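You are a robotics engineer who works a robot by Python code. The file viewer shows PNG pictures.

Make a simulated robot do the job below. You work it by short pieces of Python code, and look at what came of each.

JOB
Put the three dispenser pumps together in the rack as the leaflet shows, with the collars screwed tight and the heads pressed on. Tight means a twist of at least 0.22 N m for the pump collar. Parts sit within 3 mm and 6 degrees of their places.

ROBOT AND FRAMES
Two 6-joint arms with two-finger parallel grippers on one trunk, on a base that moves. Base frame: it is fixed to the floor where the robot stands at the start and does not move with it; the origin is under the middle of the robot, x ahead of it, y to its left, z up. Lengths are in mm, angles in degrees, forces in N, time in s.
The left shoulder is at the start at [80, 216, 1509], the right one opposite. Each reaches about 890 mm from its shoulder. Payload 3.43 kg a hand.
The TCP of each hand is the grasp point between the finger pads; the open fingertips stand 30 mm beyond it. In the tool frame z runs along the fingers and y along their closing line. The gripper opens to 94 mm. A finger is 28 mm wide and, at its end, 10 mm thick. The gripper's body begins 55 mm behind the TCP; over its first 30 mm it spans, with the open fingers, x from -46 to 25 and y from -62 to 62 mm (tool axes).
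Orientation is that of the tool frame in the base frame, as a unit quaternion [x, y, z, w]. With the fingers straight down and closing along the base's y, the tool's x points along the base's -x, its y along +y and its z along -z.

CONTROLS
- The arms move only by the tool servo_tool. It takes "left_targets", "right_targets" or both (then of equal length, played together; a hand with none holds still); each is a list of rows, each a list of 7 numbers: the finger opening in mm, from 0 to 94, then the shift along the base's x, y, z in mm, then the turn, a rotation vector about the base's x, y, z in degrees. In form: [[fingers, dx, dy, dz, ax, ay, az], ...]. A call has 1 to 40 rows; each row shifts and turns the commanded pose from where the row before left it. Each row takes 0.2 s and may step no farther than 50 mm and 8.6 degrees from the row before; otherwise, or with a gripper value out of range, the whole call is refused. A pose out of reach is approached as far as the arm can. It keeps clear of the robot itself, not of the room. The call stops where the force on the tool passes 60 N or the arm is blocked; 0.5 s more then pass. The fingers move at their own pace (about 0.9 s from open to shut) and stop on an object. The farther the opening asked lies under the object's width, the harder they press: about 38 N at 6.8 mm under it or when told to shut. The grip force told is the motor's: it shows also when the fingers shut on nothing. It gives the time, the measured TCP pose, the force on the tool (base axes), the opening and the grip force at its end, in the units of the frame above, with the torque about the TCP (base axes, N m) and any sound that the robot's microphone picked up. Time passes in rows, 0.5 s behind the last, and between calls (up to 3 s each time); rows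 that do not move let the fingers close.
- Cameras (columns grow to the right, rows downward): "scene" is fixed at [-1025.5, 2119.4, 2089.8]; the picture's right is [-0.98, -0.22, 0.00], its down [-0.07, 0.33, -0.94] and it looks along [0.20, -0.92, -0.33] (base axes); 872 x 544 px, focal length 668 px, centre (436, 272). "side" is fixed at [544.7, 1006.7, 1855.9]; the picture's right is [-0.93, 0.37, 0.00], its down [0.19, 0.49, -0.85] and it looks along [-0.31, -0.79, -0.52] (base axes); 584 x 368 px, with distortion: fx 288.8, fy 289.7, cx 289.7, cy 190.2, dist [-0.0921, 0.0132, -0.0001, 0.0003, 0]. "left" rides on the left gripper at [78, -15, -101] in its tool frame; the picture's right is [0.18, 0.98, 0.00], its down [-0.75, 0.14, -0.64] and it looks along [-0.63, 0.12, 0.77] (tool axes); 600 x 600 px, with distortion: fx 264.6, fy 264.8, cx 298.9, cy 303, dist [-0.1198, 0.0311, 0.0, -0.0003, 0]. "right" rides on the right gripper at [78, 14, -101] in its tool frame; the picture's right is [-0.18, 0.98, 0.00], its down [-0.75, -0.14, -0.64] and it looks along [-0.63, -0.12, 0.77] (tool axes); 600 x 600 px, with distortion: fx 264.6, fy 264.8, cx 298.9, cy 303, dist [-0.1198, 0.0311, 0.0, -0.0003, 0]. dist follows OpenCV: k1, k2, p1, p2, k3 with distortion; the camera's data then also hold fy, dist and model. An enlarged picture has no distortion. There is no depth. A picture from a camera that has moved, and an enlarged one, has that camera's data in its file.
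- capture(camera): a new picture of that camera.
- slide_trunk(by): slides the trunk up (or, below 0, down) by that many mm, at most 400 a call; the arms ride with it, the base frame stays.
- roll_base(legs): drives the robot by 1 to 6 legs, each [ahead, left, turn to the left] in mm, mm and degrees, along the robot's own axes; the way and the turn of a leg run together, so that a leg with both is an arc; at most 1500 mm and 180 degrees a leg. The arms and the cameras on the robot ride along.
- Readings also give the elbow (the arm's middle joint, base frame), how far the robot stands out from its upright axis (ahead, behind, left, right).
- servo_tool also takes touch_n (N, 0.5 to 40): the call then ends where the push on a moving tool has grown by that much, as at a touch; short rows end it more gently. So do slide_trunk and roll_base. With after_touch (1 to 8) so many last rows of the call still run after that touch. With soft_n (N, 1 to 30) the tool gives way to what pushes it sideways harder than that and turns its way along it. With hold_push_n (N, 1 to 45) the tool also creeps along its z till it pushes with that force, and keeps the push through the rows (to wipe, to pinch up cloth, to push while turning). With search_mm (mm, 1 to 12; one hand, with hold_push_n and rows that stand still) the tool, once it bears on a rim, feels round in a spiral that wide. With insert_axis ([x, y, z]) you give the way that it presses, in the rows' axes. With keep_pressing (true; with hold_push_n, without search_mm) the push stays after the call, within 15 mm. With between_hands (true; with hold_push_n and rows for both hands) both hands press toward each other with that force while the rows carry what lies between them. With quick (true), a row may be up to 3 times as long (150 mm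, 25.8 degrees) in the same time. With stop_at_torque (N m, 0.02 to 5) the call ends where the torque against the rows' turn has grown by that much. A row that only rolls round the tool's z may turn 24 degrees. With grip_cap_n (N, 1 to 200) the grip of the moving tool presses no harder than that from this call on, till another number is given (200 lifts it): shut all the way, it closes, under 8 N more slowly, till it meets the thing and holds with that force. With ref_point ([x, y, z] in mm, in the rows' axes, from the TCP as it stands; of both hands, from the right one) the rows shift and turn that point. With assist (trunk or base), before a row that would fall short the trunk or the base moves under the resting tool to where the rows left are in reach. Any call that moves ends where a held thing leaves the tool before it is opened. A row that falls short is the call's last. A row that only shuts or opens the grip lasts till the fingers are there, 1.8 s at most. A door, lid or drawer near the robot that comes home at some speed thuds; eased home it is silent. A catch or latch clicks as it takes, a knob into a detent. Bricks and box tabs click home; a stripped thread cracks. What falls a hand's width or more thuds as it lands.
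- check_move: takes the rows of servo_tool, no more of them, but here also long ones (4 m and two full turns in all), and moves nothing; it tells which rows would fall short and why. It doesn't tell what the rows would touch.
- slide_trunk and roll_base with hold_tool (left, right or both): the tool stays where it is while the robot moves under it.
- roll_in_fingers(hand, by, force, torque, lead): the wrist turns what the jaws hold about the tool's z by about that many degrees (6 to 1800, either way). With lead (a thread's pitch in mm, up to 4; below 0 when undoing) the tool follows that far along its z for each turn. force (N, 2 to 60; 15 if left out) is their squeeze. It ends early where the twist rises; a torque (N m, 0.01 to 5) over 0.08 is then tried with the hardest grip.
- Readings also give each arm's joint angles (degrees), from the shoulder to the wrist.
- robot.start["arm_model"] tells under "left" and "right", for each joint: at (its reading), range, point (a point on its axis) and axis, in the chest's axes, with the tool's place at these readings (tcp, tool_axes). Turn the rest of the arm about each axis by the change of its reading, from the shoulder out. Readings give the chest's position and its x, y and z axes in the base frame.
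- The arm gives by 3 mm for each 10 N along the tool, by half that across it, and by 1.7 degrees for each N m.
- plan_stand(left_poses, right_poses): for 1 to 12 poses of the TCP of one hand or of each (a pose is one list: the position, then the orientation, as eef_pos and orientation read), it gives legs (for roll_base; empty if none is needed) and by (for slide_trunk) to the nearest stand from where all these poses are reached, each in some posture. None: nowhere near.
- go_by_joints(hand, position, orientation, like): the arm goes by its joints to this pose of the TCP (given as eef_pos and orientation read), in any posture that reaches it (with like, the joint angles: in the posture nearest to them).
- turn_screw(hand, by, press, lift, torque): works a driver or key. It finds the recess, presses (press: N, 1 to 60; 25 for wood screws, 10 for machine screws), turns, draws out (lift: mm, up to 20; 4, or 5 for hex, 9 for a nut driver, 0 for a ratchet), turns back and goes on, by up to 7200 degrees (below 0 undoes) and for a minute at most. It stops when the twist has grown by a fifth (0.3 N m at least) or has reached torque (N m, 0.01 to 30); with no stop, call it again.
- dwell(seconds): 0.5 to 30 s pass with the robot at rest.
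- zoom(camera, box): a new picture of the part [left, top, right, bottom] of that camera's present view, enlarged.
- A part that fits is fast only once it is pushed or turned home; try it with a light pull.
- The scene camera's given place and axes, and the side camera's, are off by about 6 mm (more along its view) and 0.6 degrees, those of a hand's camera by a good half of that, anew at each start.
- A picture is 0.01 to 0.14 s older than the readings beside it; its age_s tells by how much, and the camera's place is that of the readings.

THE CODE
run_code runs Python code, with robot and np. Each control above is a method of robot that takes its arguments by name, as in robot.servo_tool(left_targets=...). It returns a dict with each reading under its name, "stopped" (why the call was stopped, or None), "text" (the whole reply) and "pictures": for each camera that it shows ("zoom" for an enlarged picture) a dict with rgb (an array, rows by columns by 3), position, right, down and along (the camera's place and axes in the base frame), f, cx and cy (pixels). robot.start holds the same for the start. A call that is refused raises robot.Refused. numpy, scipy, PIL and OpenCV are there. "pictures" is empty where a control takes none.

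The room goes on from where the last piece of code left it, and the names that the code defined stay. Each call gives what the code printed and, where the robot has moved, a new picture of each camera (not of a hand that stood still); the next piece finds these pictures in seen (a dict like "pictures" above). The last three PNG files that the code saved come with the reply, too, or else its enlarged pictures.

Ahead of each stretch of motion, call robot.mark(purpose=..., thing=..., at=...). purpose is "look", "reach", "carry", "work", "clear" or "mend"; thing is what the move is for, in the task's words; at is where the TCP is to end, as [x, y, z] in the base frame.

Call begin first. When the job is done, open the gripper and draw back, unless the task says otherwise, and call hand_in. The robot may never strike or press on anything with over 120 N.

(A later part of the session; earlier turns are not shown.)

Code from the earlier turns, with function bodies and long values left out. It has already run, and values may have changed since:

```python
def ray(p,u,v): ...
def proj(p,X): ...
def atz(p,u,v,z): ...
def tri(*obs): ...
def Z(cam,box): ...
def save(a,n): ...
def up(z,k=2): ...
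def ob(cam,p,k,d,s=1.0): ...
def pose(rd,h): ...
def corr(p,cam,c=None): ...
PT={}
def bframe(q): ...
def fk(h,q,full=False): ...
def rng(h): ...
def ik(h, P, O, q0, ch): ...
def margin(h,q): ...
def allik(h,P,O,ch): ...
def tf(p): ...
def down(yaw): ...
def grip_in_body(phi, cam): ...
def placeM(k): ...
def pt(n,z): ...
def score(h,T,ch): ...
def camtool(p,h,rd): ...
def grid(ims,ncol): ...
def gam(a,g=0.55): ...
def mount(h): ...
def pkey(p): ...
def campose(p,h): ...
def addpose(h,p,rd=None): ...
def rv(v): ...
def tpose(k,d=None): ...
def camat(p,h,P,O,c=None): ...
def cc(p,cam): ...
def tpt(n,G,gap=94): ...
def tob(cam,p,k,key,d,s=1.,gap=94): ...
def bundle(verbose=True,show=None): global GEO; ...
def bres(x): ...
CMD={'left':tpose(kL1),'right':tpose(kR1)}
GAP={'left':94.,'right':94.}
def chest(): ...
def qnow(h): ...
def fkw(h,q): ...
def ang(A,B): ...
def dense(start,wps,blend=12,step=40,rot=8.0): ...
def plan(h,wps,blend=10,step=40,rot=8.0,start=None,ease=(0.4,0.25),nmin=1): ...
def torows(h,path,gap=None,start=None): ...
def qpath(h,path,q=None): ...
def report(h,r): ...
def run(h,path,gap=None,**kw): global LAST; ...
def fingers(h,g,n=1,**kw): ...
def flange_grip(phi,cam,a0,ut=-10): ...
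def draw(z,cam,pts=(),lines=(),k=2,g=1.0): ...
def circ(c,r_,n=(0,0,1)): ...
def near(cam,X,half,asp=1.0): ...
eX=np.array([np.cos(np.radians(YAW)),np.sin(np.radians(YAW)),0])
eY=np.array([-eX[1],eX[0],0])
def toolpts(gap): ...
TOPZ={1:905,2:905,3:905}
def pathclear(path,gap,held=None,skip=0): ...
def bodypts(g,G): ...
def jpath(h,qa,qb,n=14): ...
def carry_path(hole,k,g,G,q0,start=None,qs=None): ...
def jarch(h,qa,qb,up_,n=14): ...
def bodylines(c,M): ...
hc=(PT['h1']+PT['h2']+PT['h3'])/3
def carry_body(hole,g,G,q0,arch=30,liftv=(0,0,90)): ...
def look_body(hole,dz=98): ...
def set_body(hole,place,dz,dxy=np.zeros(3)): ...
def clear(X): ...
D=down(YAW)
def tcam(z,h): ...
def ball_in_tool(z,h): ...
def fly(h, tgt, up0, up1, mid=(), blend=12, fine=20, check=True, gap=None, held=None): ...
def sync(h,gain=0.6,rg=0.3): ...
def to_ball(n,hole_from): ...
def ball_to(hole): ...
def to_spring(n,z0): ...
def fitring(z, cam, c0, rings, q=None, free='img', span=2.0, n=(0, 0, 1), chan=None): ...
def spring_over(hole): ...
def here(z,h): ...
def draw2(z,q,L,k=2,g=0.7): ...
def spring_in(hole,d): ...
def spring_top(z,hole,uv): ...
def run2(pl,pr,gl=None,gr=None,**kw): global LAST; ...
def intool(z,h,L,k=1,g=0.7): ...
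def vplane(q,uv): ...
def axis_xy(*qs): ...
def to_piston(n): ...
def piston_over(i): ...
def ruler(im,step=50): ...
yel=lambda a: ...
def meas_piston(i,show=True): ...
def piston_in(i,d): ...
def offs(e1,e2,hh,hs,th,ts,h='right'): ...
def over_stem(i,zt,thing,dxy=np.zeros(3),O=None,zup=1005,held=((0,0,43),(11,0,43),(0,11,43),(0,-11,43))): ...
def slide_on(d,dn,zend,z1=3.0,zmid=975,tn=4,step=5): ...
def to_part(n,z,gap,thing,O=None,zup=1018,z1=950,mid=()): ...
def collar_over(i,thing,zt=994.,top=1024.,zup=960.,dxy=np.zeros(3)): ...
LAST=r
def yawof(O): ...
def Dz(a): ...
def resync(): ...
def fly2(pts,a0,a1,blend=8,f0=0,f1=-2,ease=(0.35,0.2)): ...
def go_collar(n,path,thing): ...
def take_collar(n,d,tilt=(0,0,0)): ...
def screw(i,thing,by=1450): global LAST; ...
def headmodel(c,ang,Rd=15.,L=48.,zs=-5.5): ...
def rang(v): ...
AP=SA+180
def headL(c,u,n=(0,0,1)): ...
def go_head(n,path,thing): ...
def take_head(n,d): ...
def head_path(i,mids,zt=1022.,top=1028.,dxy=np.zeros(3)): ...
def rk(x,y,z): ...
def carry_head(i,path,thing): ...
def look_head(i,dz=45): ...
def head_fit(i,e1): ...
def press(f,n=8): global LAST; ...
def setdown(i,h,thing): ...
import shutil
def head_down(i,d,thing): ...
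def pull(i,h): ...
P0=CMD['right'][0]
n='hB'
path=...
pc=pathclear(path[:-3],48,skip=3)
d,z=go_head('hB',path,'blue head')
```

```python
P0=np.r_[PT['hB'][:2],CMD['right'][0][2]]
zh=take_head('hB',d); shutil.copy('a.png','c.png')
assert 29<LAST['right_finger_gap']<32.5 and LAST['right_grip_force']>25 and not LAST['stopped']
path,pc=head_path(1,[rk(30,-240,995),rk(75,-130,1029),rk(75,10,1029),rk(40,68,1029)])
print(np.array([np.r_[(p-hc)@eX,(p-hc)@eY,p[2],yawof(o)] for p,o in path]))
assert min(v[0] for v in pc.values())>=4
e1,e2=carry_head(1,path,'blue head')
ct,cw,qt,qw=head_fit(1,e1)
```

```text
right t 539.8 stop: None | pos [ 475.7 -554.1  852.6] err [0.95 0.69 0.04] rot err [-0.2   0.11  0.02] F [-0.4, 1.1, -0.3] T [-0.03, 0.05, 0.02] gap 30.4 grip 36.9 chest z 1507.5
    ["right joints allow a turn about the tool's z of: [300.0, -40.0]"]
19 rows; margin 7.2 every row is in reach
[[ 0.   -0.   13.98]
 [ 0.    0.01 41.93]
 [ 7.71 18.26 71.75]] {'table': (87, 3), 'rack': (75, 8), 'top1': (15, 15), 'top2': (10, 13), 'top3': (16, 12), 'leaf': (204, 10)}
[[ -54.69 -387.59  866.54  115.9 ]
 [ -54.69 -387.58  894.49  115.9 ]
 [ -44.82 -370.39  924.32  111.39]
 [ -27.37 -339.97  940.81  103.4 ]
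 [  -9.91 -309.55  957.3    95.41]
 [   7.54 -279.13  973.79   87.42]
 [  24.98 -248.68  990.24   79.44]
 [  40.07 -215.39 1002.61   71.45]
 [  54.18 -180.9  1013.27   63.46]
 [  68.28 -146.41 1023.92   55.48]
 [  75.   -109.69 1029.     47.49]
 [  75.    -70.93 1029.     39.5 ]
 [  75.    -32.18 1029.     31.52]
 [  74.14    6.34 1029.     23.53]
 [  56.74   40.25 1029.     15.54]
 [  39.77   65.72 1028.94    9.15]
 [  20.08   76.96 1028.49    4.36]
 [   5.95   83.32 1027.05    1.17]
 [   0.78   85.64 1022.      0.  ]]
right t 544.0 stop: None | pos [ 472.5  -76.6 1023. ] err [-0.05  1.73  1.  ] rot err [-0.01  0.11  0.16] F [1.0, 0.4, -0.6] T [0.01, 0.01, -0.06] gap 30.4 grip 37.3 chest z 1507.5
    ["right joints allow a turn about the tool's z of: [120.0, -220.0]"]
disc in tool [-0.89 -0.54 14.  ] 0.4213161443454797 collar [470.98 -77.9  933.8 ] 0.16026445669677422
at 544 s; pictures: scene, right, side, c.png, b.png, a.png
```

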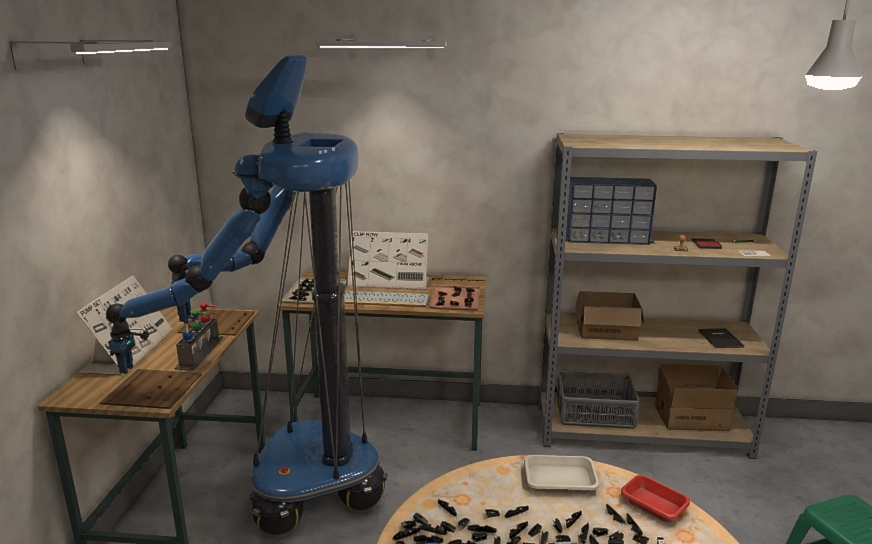

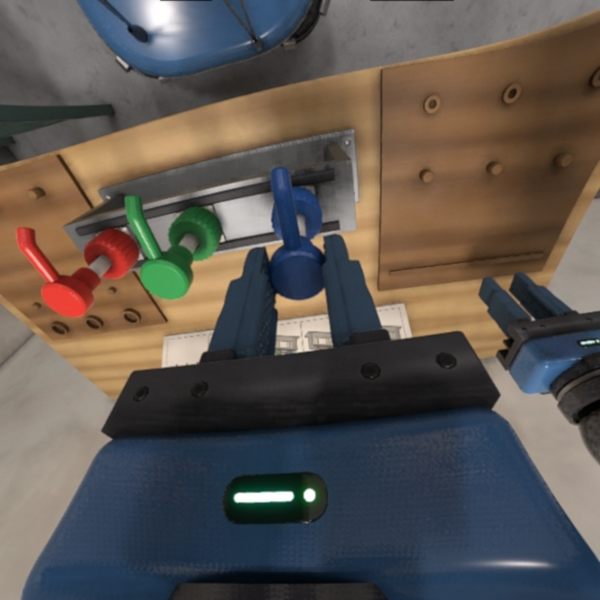

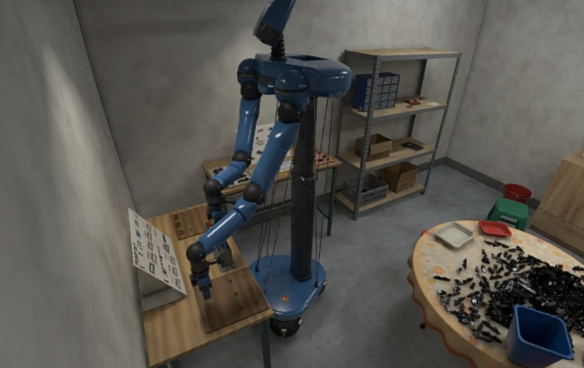

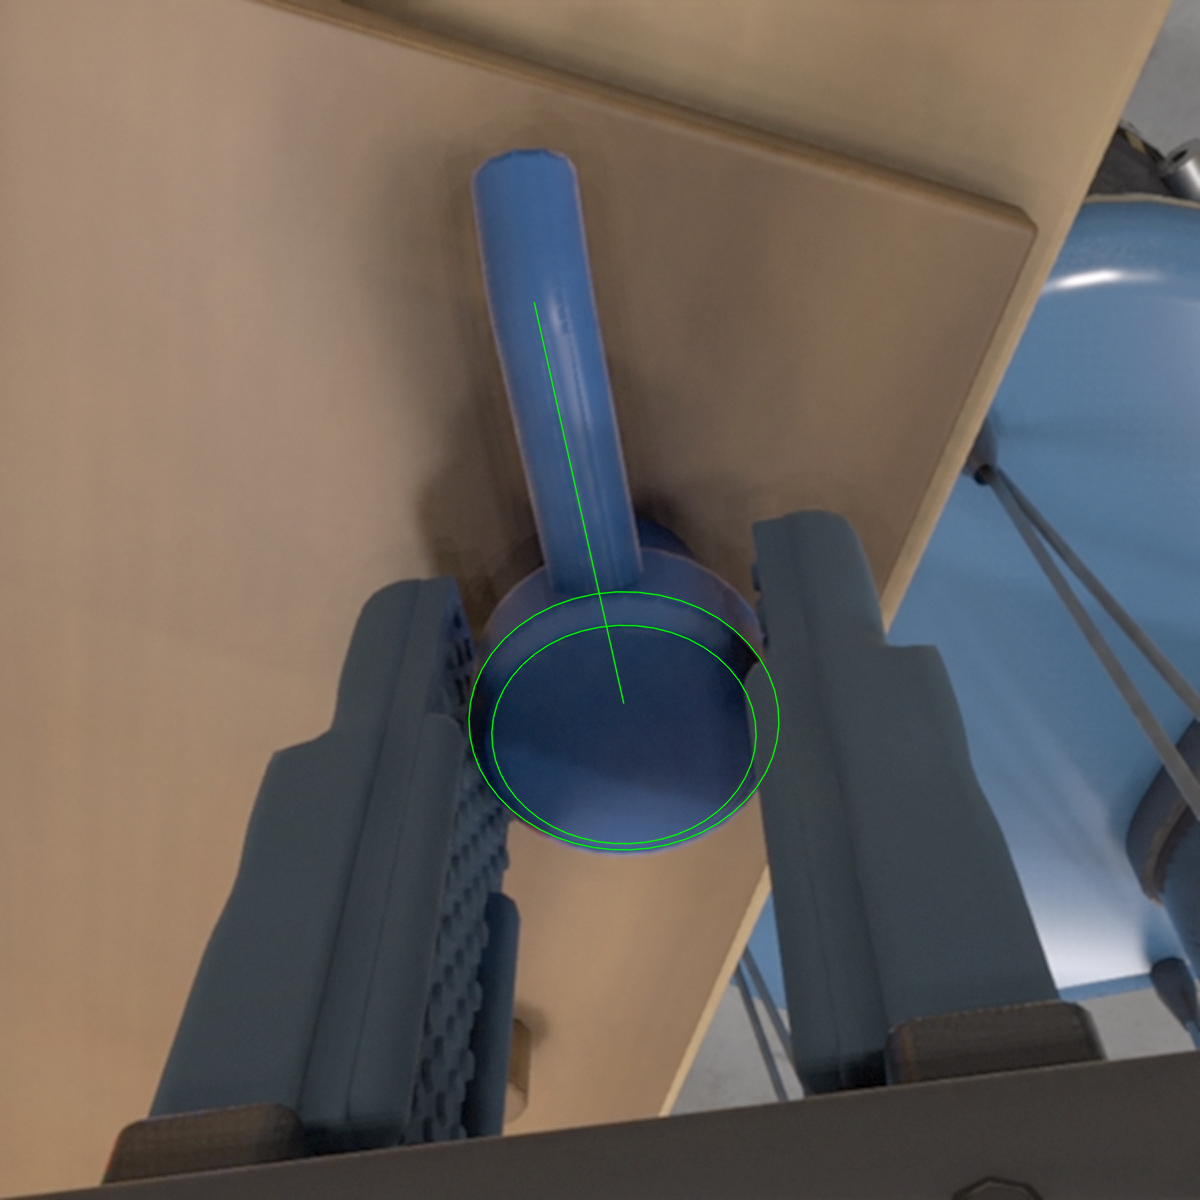

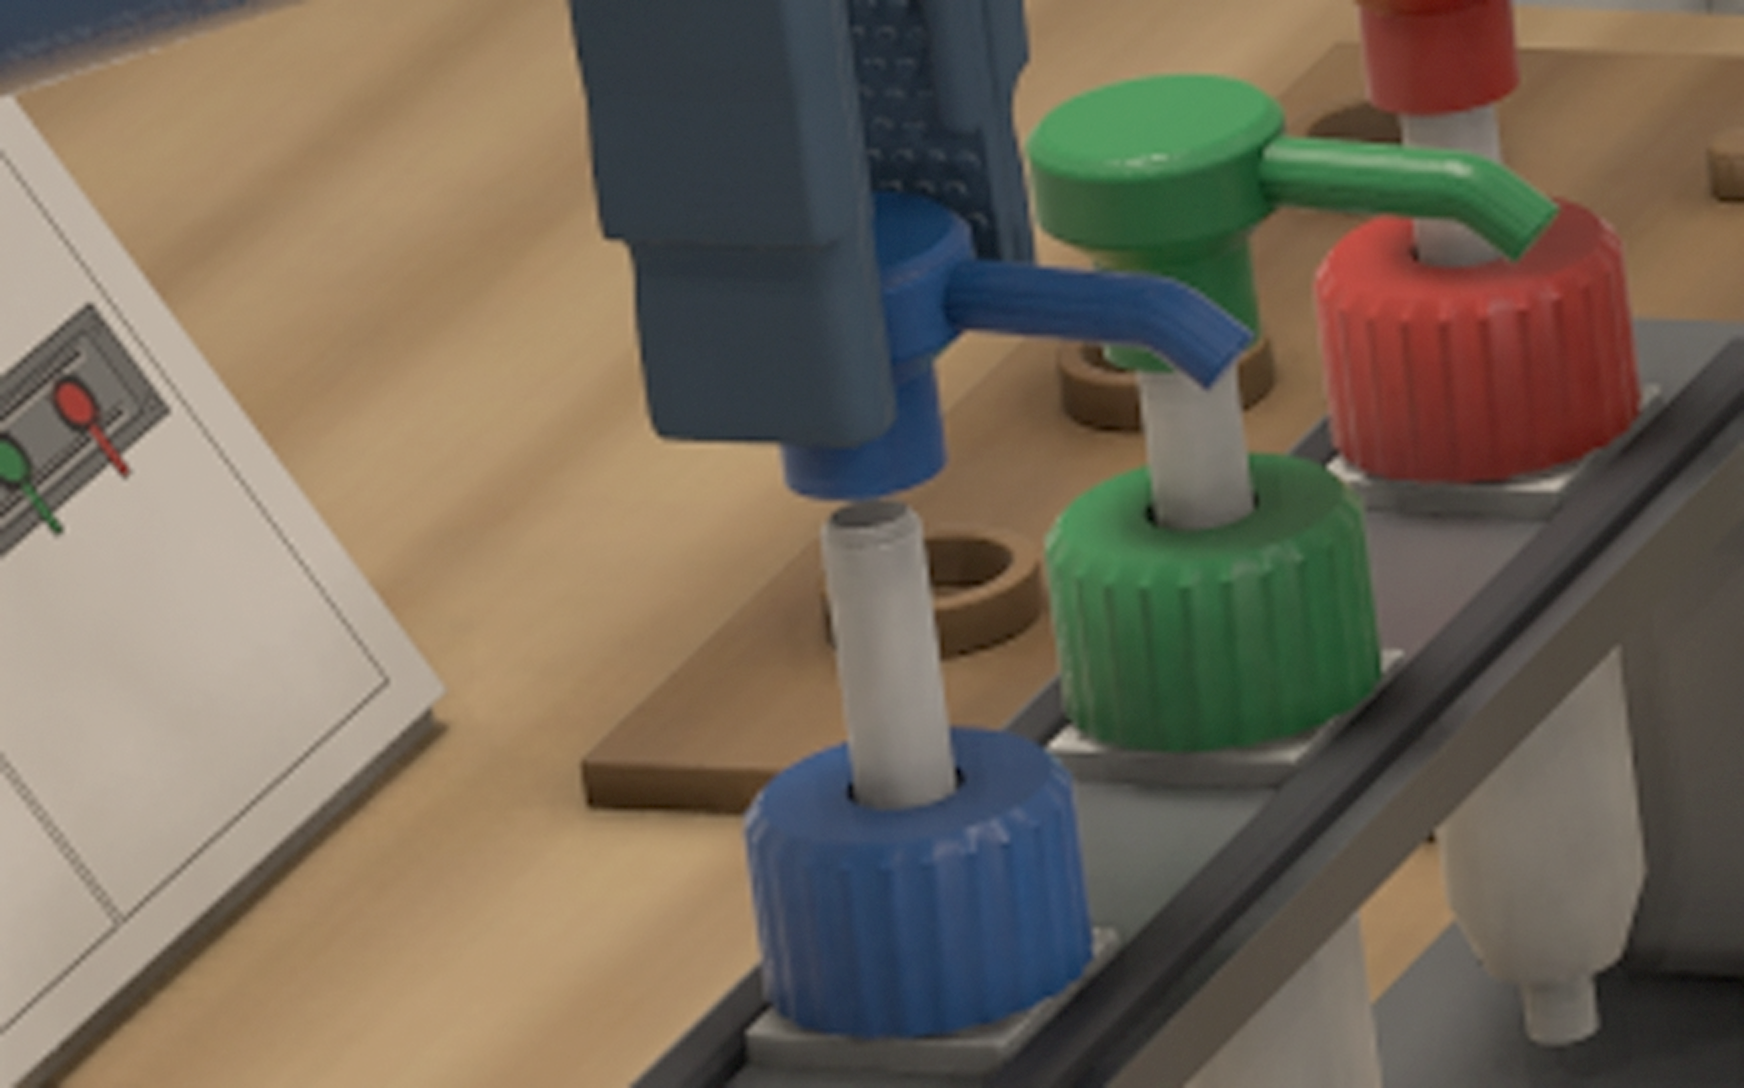

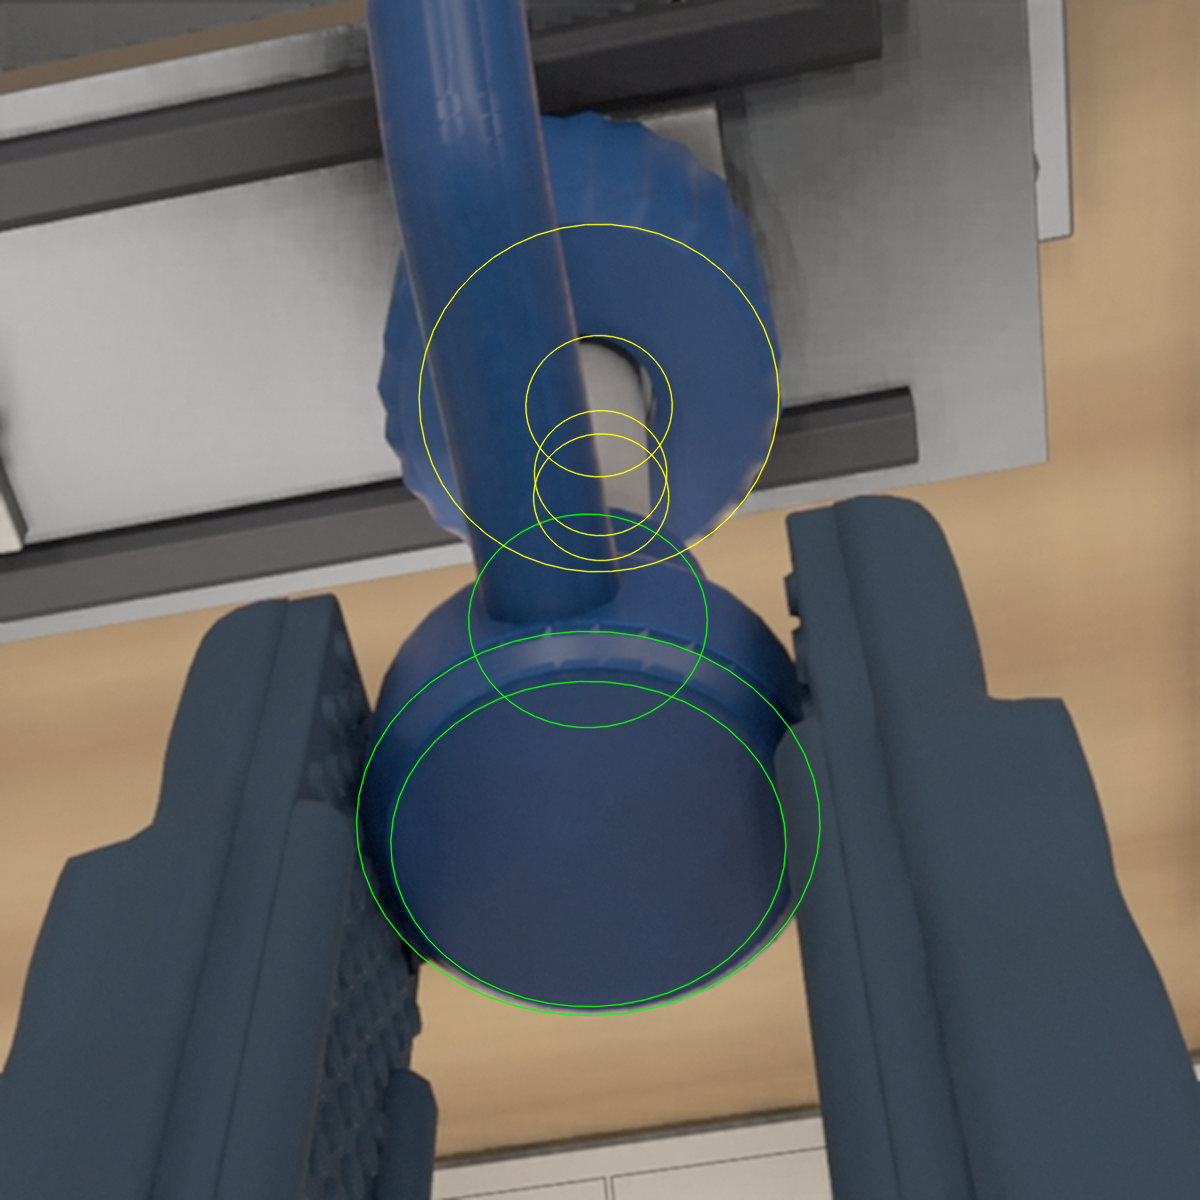

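```python
d=offs(e1,e2,(590,620),(864.5,467),(584,490),(873.5,545))
e1,e2=head_down(1,d,'blue head')
```

```text
[472.84 -79.12] [473.35 -79.55] [ 0.51 -0.43]
right t 546.3 stop: stopped in row 8 (right hand): the force on the tool changed by as much as was asked; the commanded pose now lies on the row's line, as far along as the tool got | pos [ 473.4  -76.7 1006.6] err [0.34 2.06 6.6 ] rot err [ 0.09  0.35 -0.3 ] F [0.2, 0.7, -0.1] T [-0.04, 0.01, -0.01] gap 30.4 grip 37.2 chest z 1507.4
    ["right joints allow a turn about the tool's z of: [120.0, -220.0]", "stopped in row 8 (right hand): the force on the tool changed by as much as was asked; the commanded pose now lies on the row's line, as far along as the tool got"]
at 546 s; pictures: scene, right, side, a.png, b.png
```

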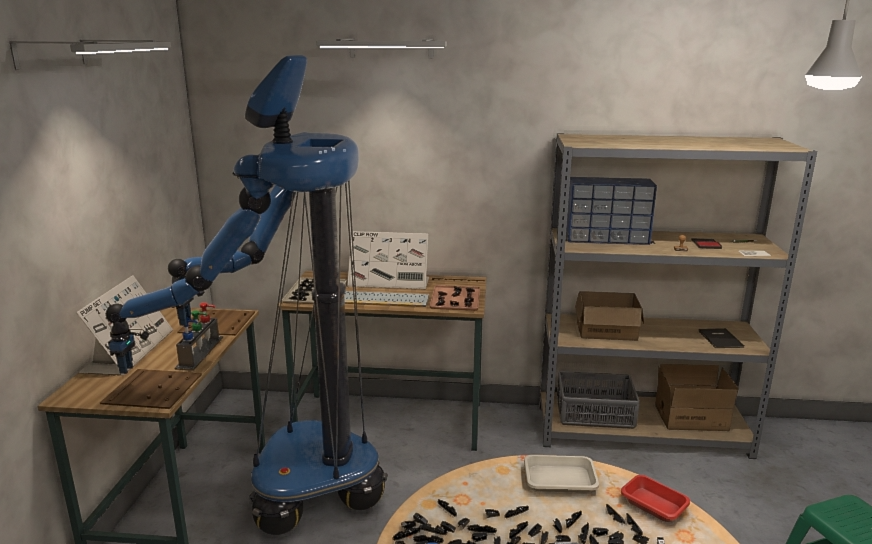

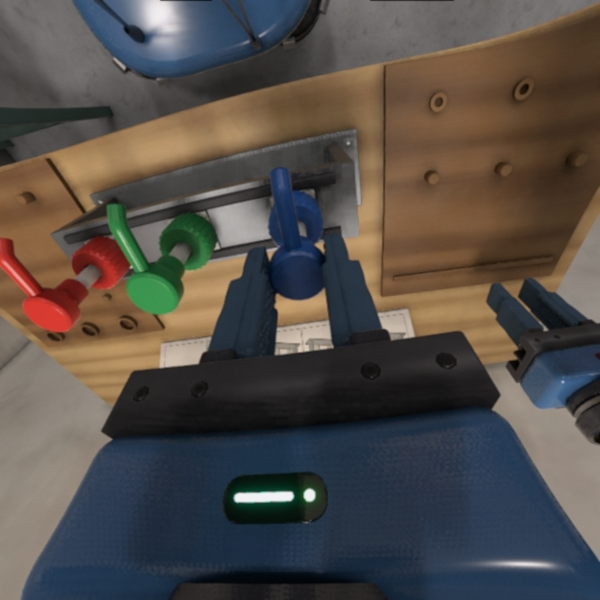

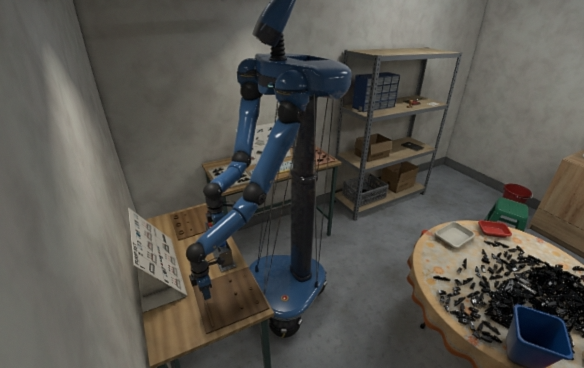

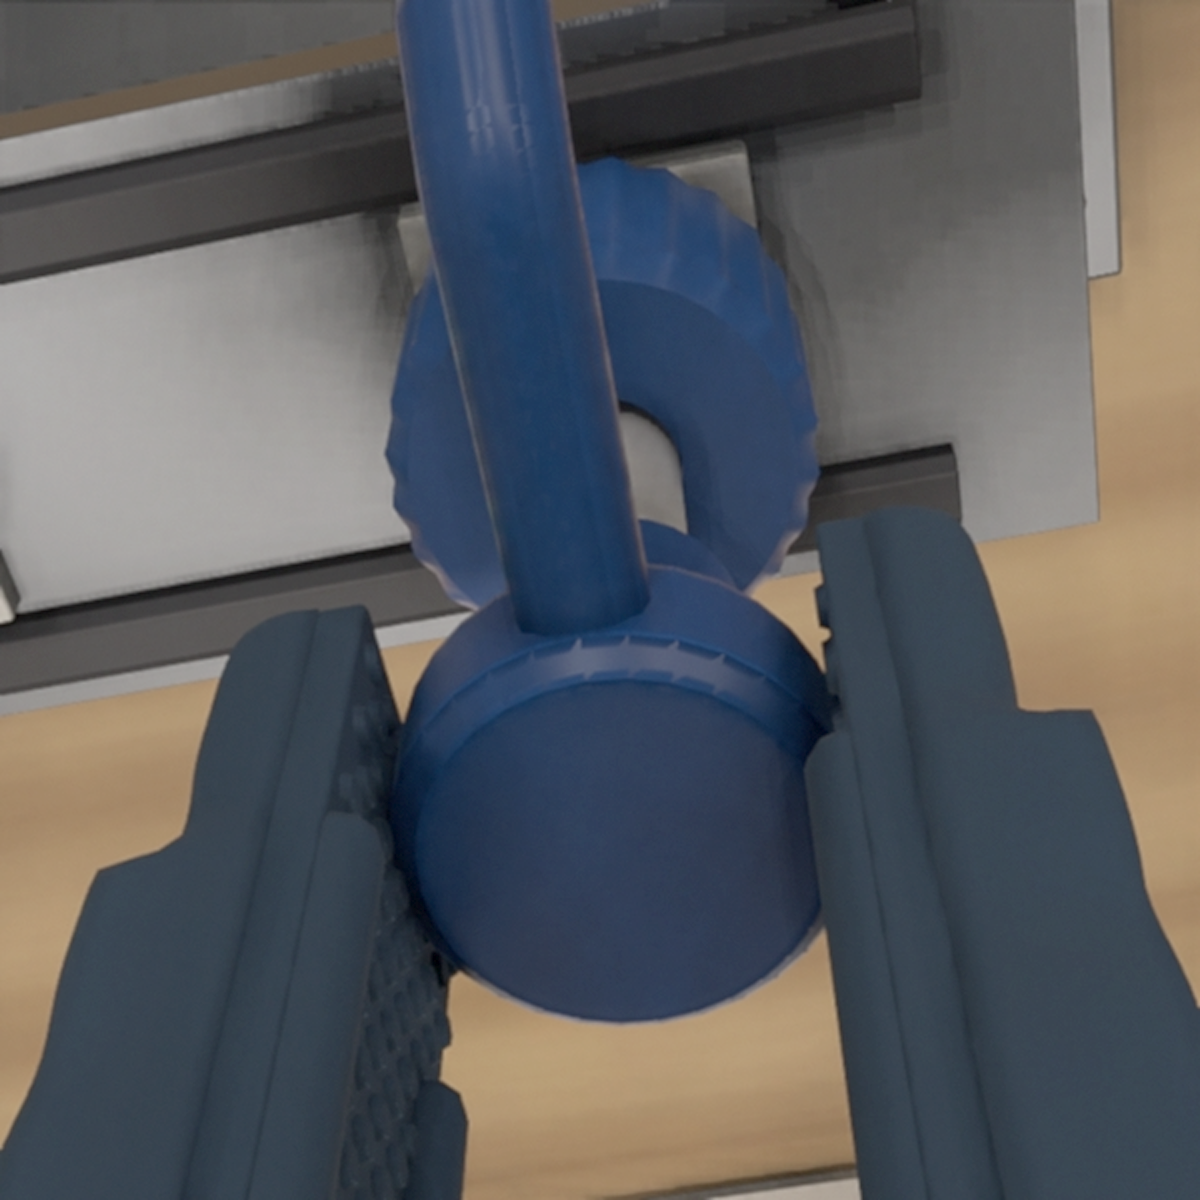

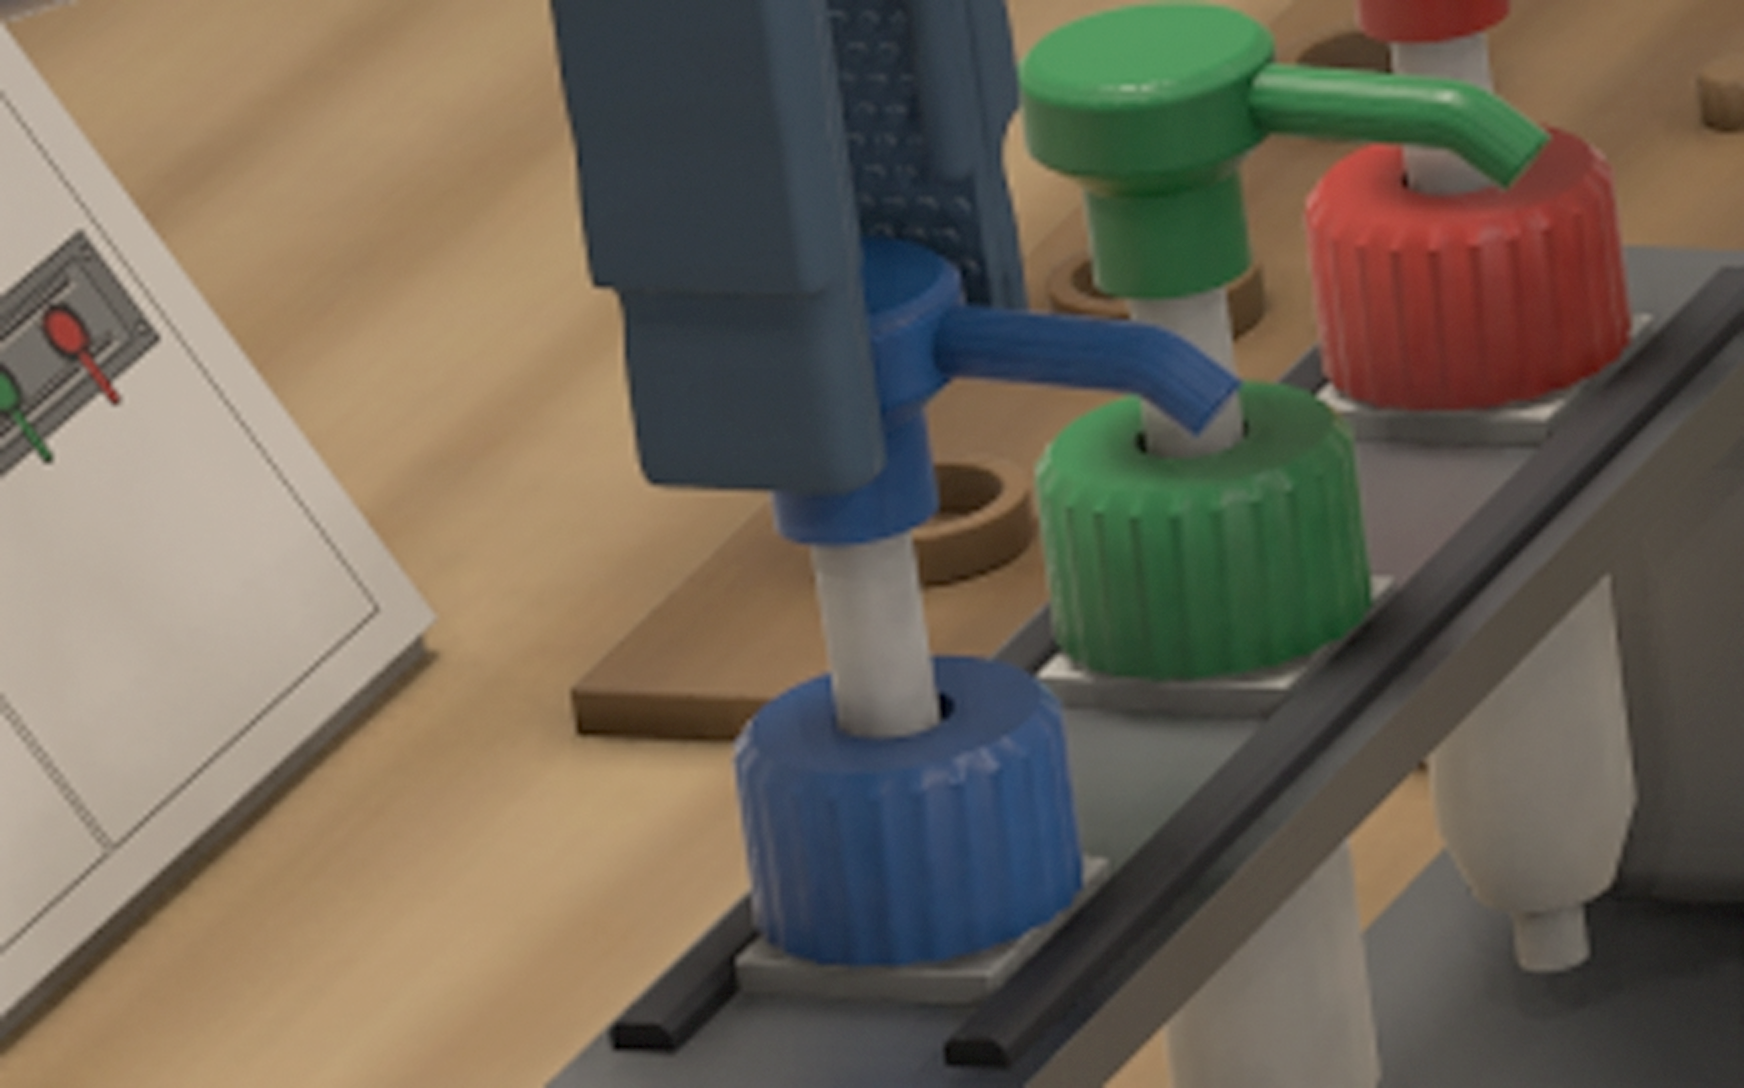

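```python
r=robot.servo_tool(right_targets=[[GAP['right'],-0.4,-1.0,0,0,0,0]]+[[GAP['right'],0,0,0,0,0,0]]*7,hold_push_n=30); LAST=r
print('\n'.join(l for l in r['text'].split('\n') if not l.startswith(('left','chest','trunk','robot','stands'))))
CMD['right']=(np.array(r['right_eef_pos'],float),D)
if 'snap' in r['text']:
    Pseat,b,a=pull(1,16.5); CMD['right']=(np.array(LAST['right_eef_pos'],float),D)
else: look_head(1,35)
```

```text
time_s: 548.0
right_eef_pos: [474.0, -76.8, 1000.3]
right_orientation: [-0.058, 0.998, 0.003, 0.002]
right_ft_force: [-1.3, -3.1, 27.7]
right_mean force: [-0.89, -2.43, 23.08]
right_torque: [-0.16, 0.1, 0.02]
right_finger_gap: 30.4
right_grip_force: 37.3
right_joint angles: [-47.4, 28.0, 0.0, 68.4, 0.2, -96.1, 47.9]
right_elbow: [290.5, -335.4, 1205.3]
right joints allow a turn about the tool's z of: [120.0, -220.0]
heard: snap
right t 548.9 stop: None | pos [ 472.1  -77.9 1002.1] err [ -1.9  -1.1 -14.7] rot err [ 0.21  0.24 -0.3 ] F [-0.1, 0.6, -0.7] T [0.01, -0.04, -0.01] gap 30.4 grip 37.1 chest z 1509.0
    ["right joints allow a turn about the tool's z of: [120.0, -220.0]"]
at 549 s; pictures: scene, right, side, a.png
```

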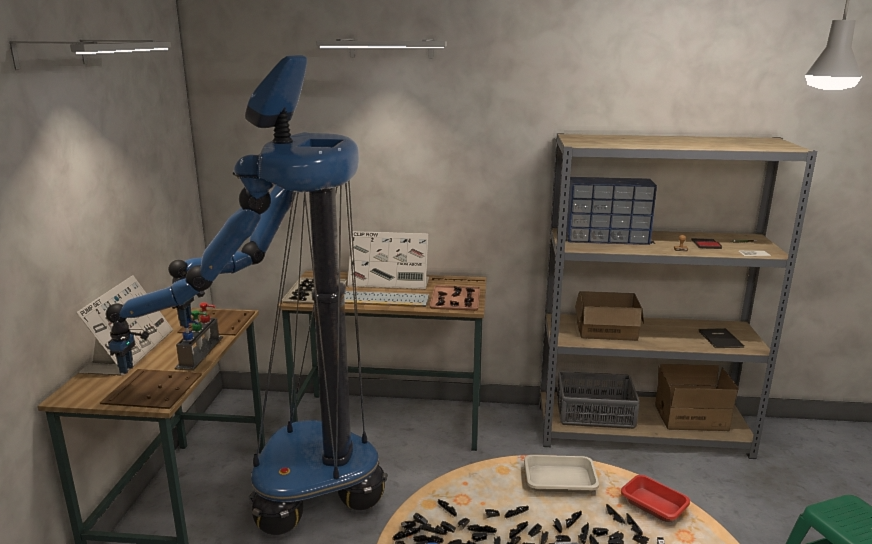

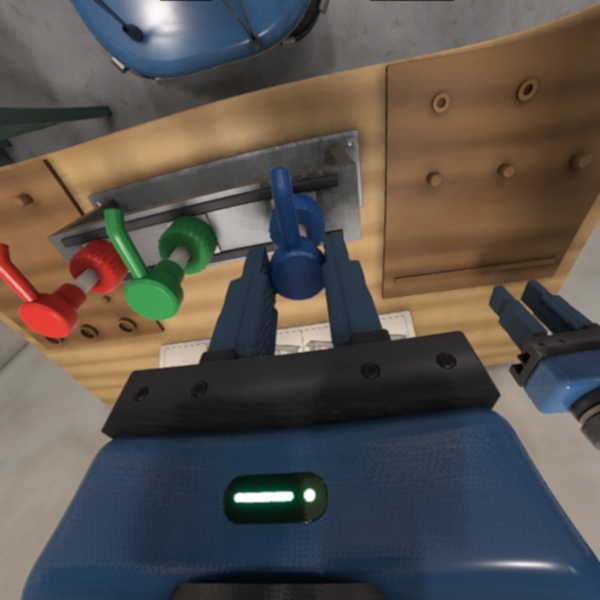

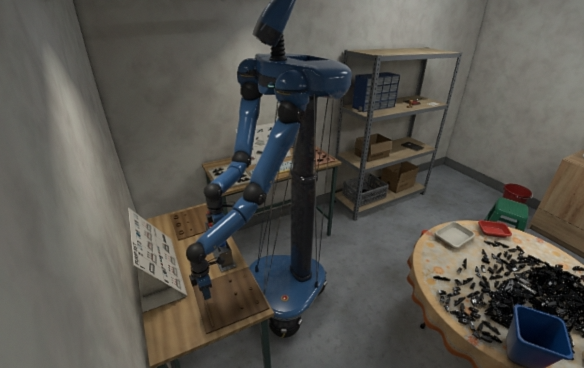

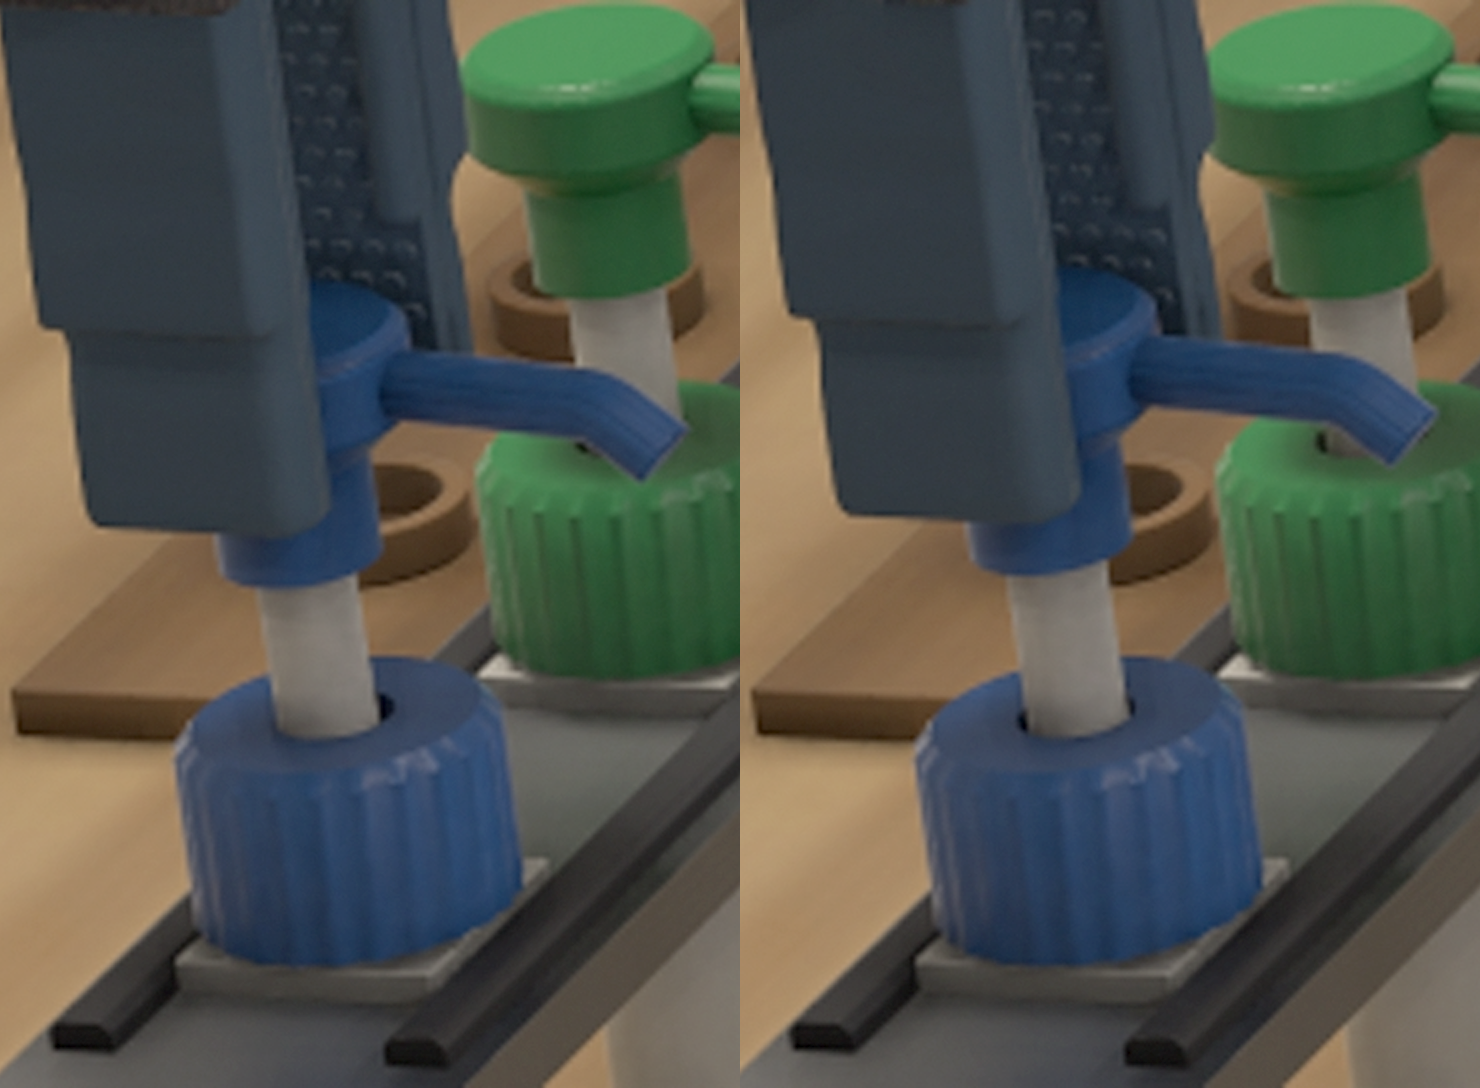

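```python
Pseat,b,a=pull(1,2.5); CMD['right']=(np.array(LAST['right_eef_pos'],float),D)
```

```text
right t 549.7 stop: None | pos [ 472.2  -77.9 1004.8] err [0.1 0.  0.2] rot err [ 0.1   0.24 -0.3 ] F [0.4, 0.1, -0.9] T [0.0, -0.03, 0.0] gap 30.4 grip 36.8 chest z 1509.2
    ["right joints allow a turn about the tool's z of: [120.0, -220.0]"]
at 550 s; pictures: scene, side, a.png
```

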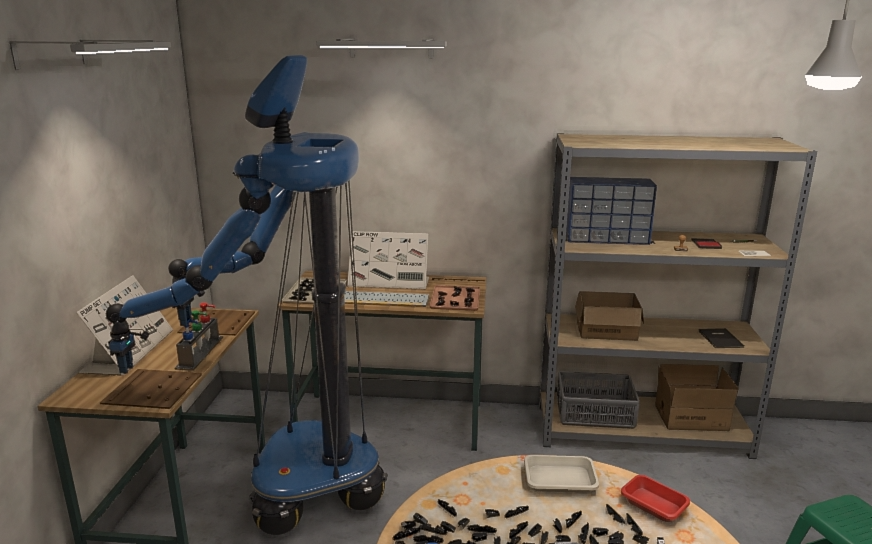

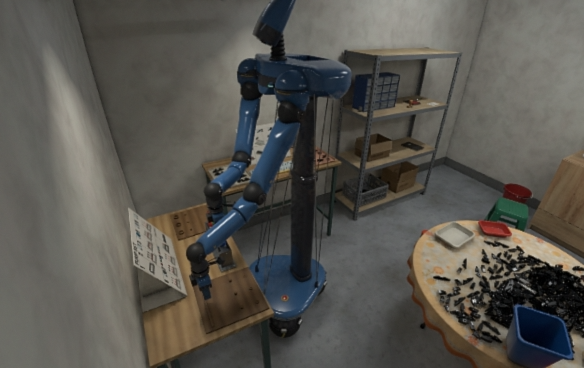

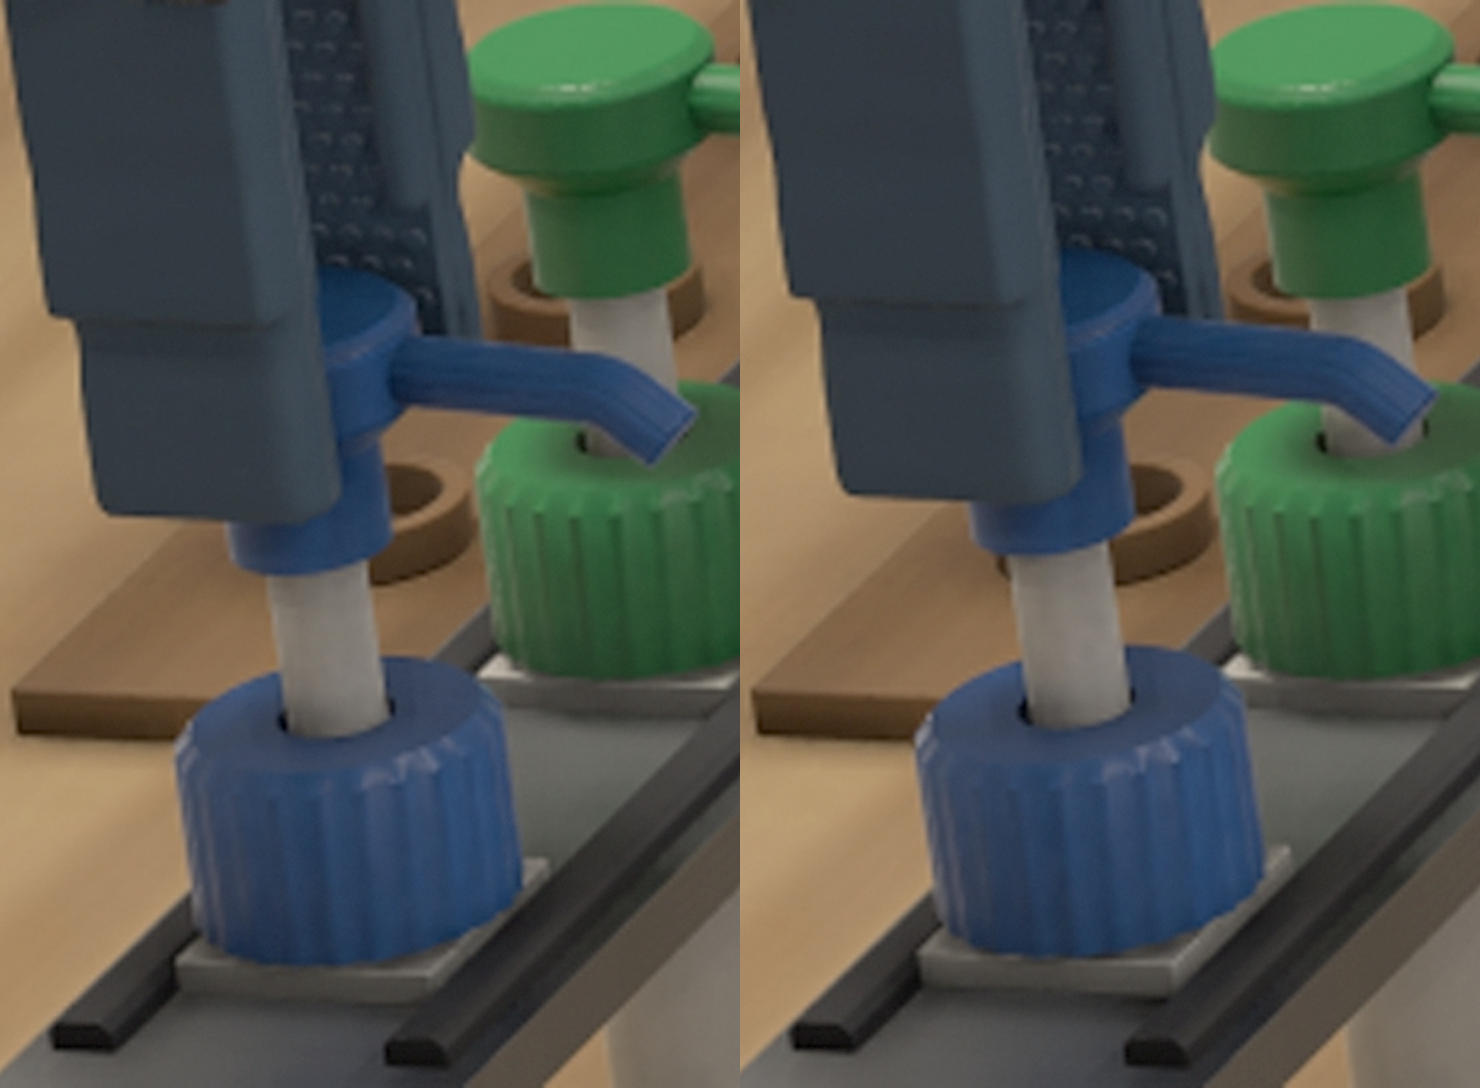

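```python
setdown(1,3.0,'blue head')
```

```text
right t 551.0 stop: None | pos [ 473.   -76.6 1002.7] err [0.8 1.3 0.9] rot err [ 0.1   0.24 -0.3 ] F [0.3, -0.6, 0.1] T [-0.02, -0.03, 0.0] gap 48.2 grip 0.0 chest z 1509.2
    ["right joints allow a turn about the tool's z of: [120.0, -220.0]"]
[474.78 -79.62 988.  ] 0.47386202978671055
at 551 s; pictures: scene, right, side, a.png, b.png
```

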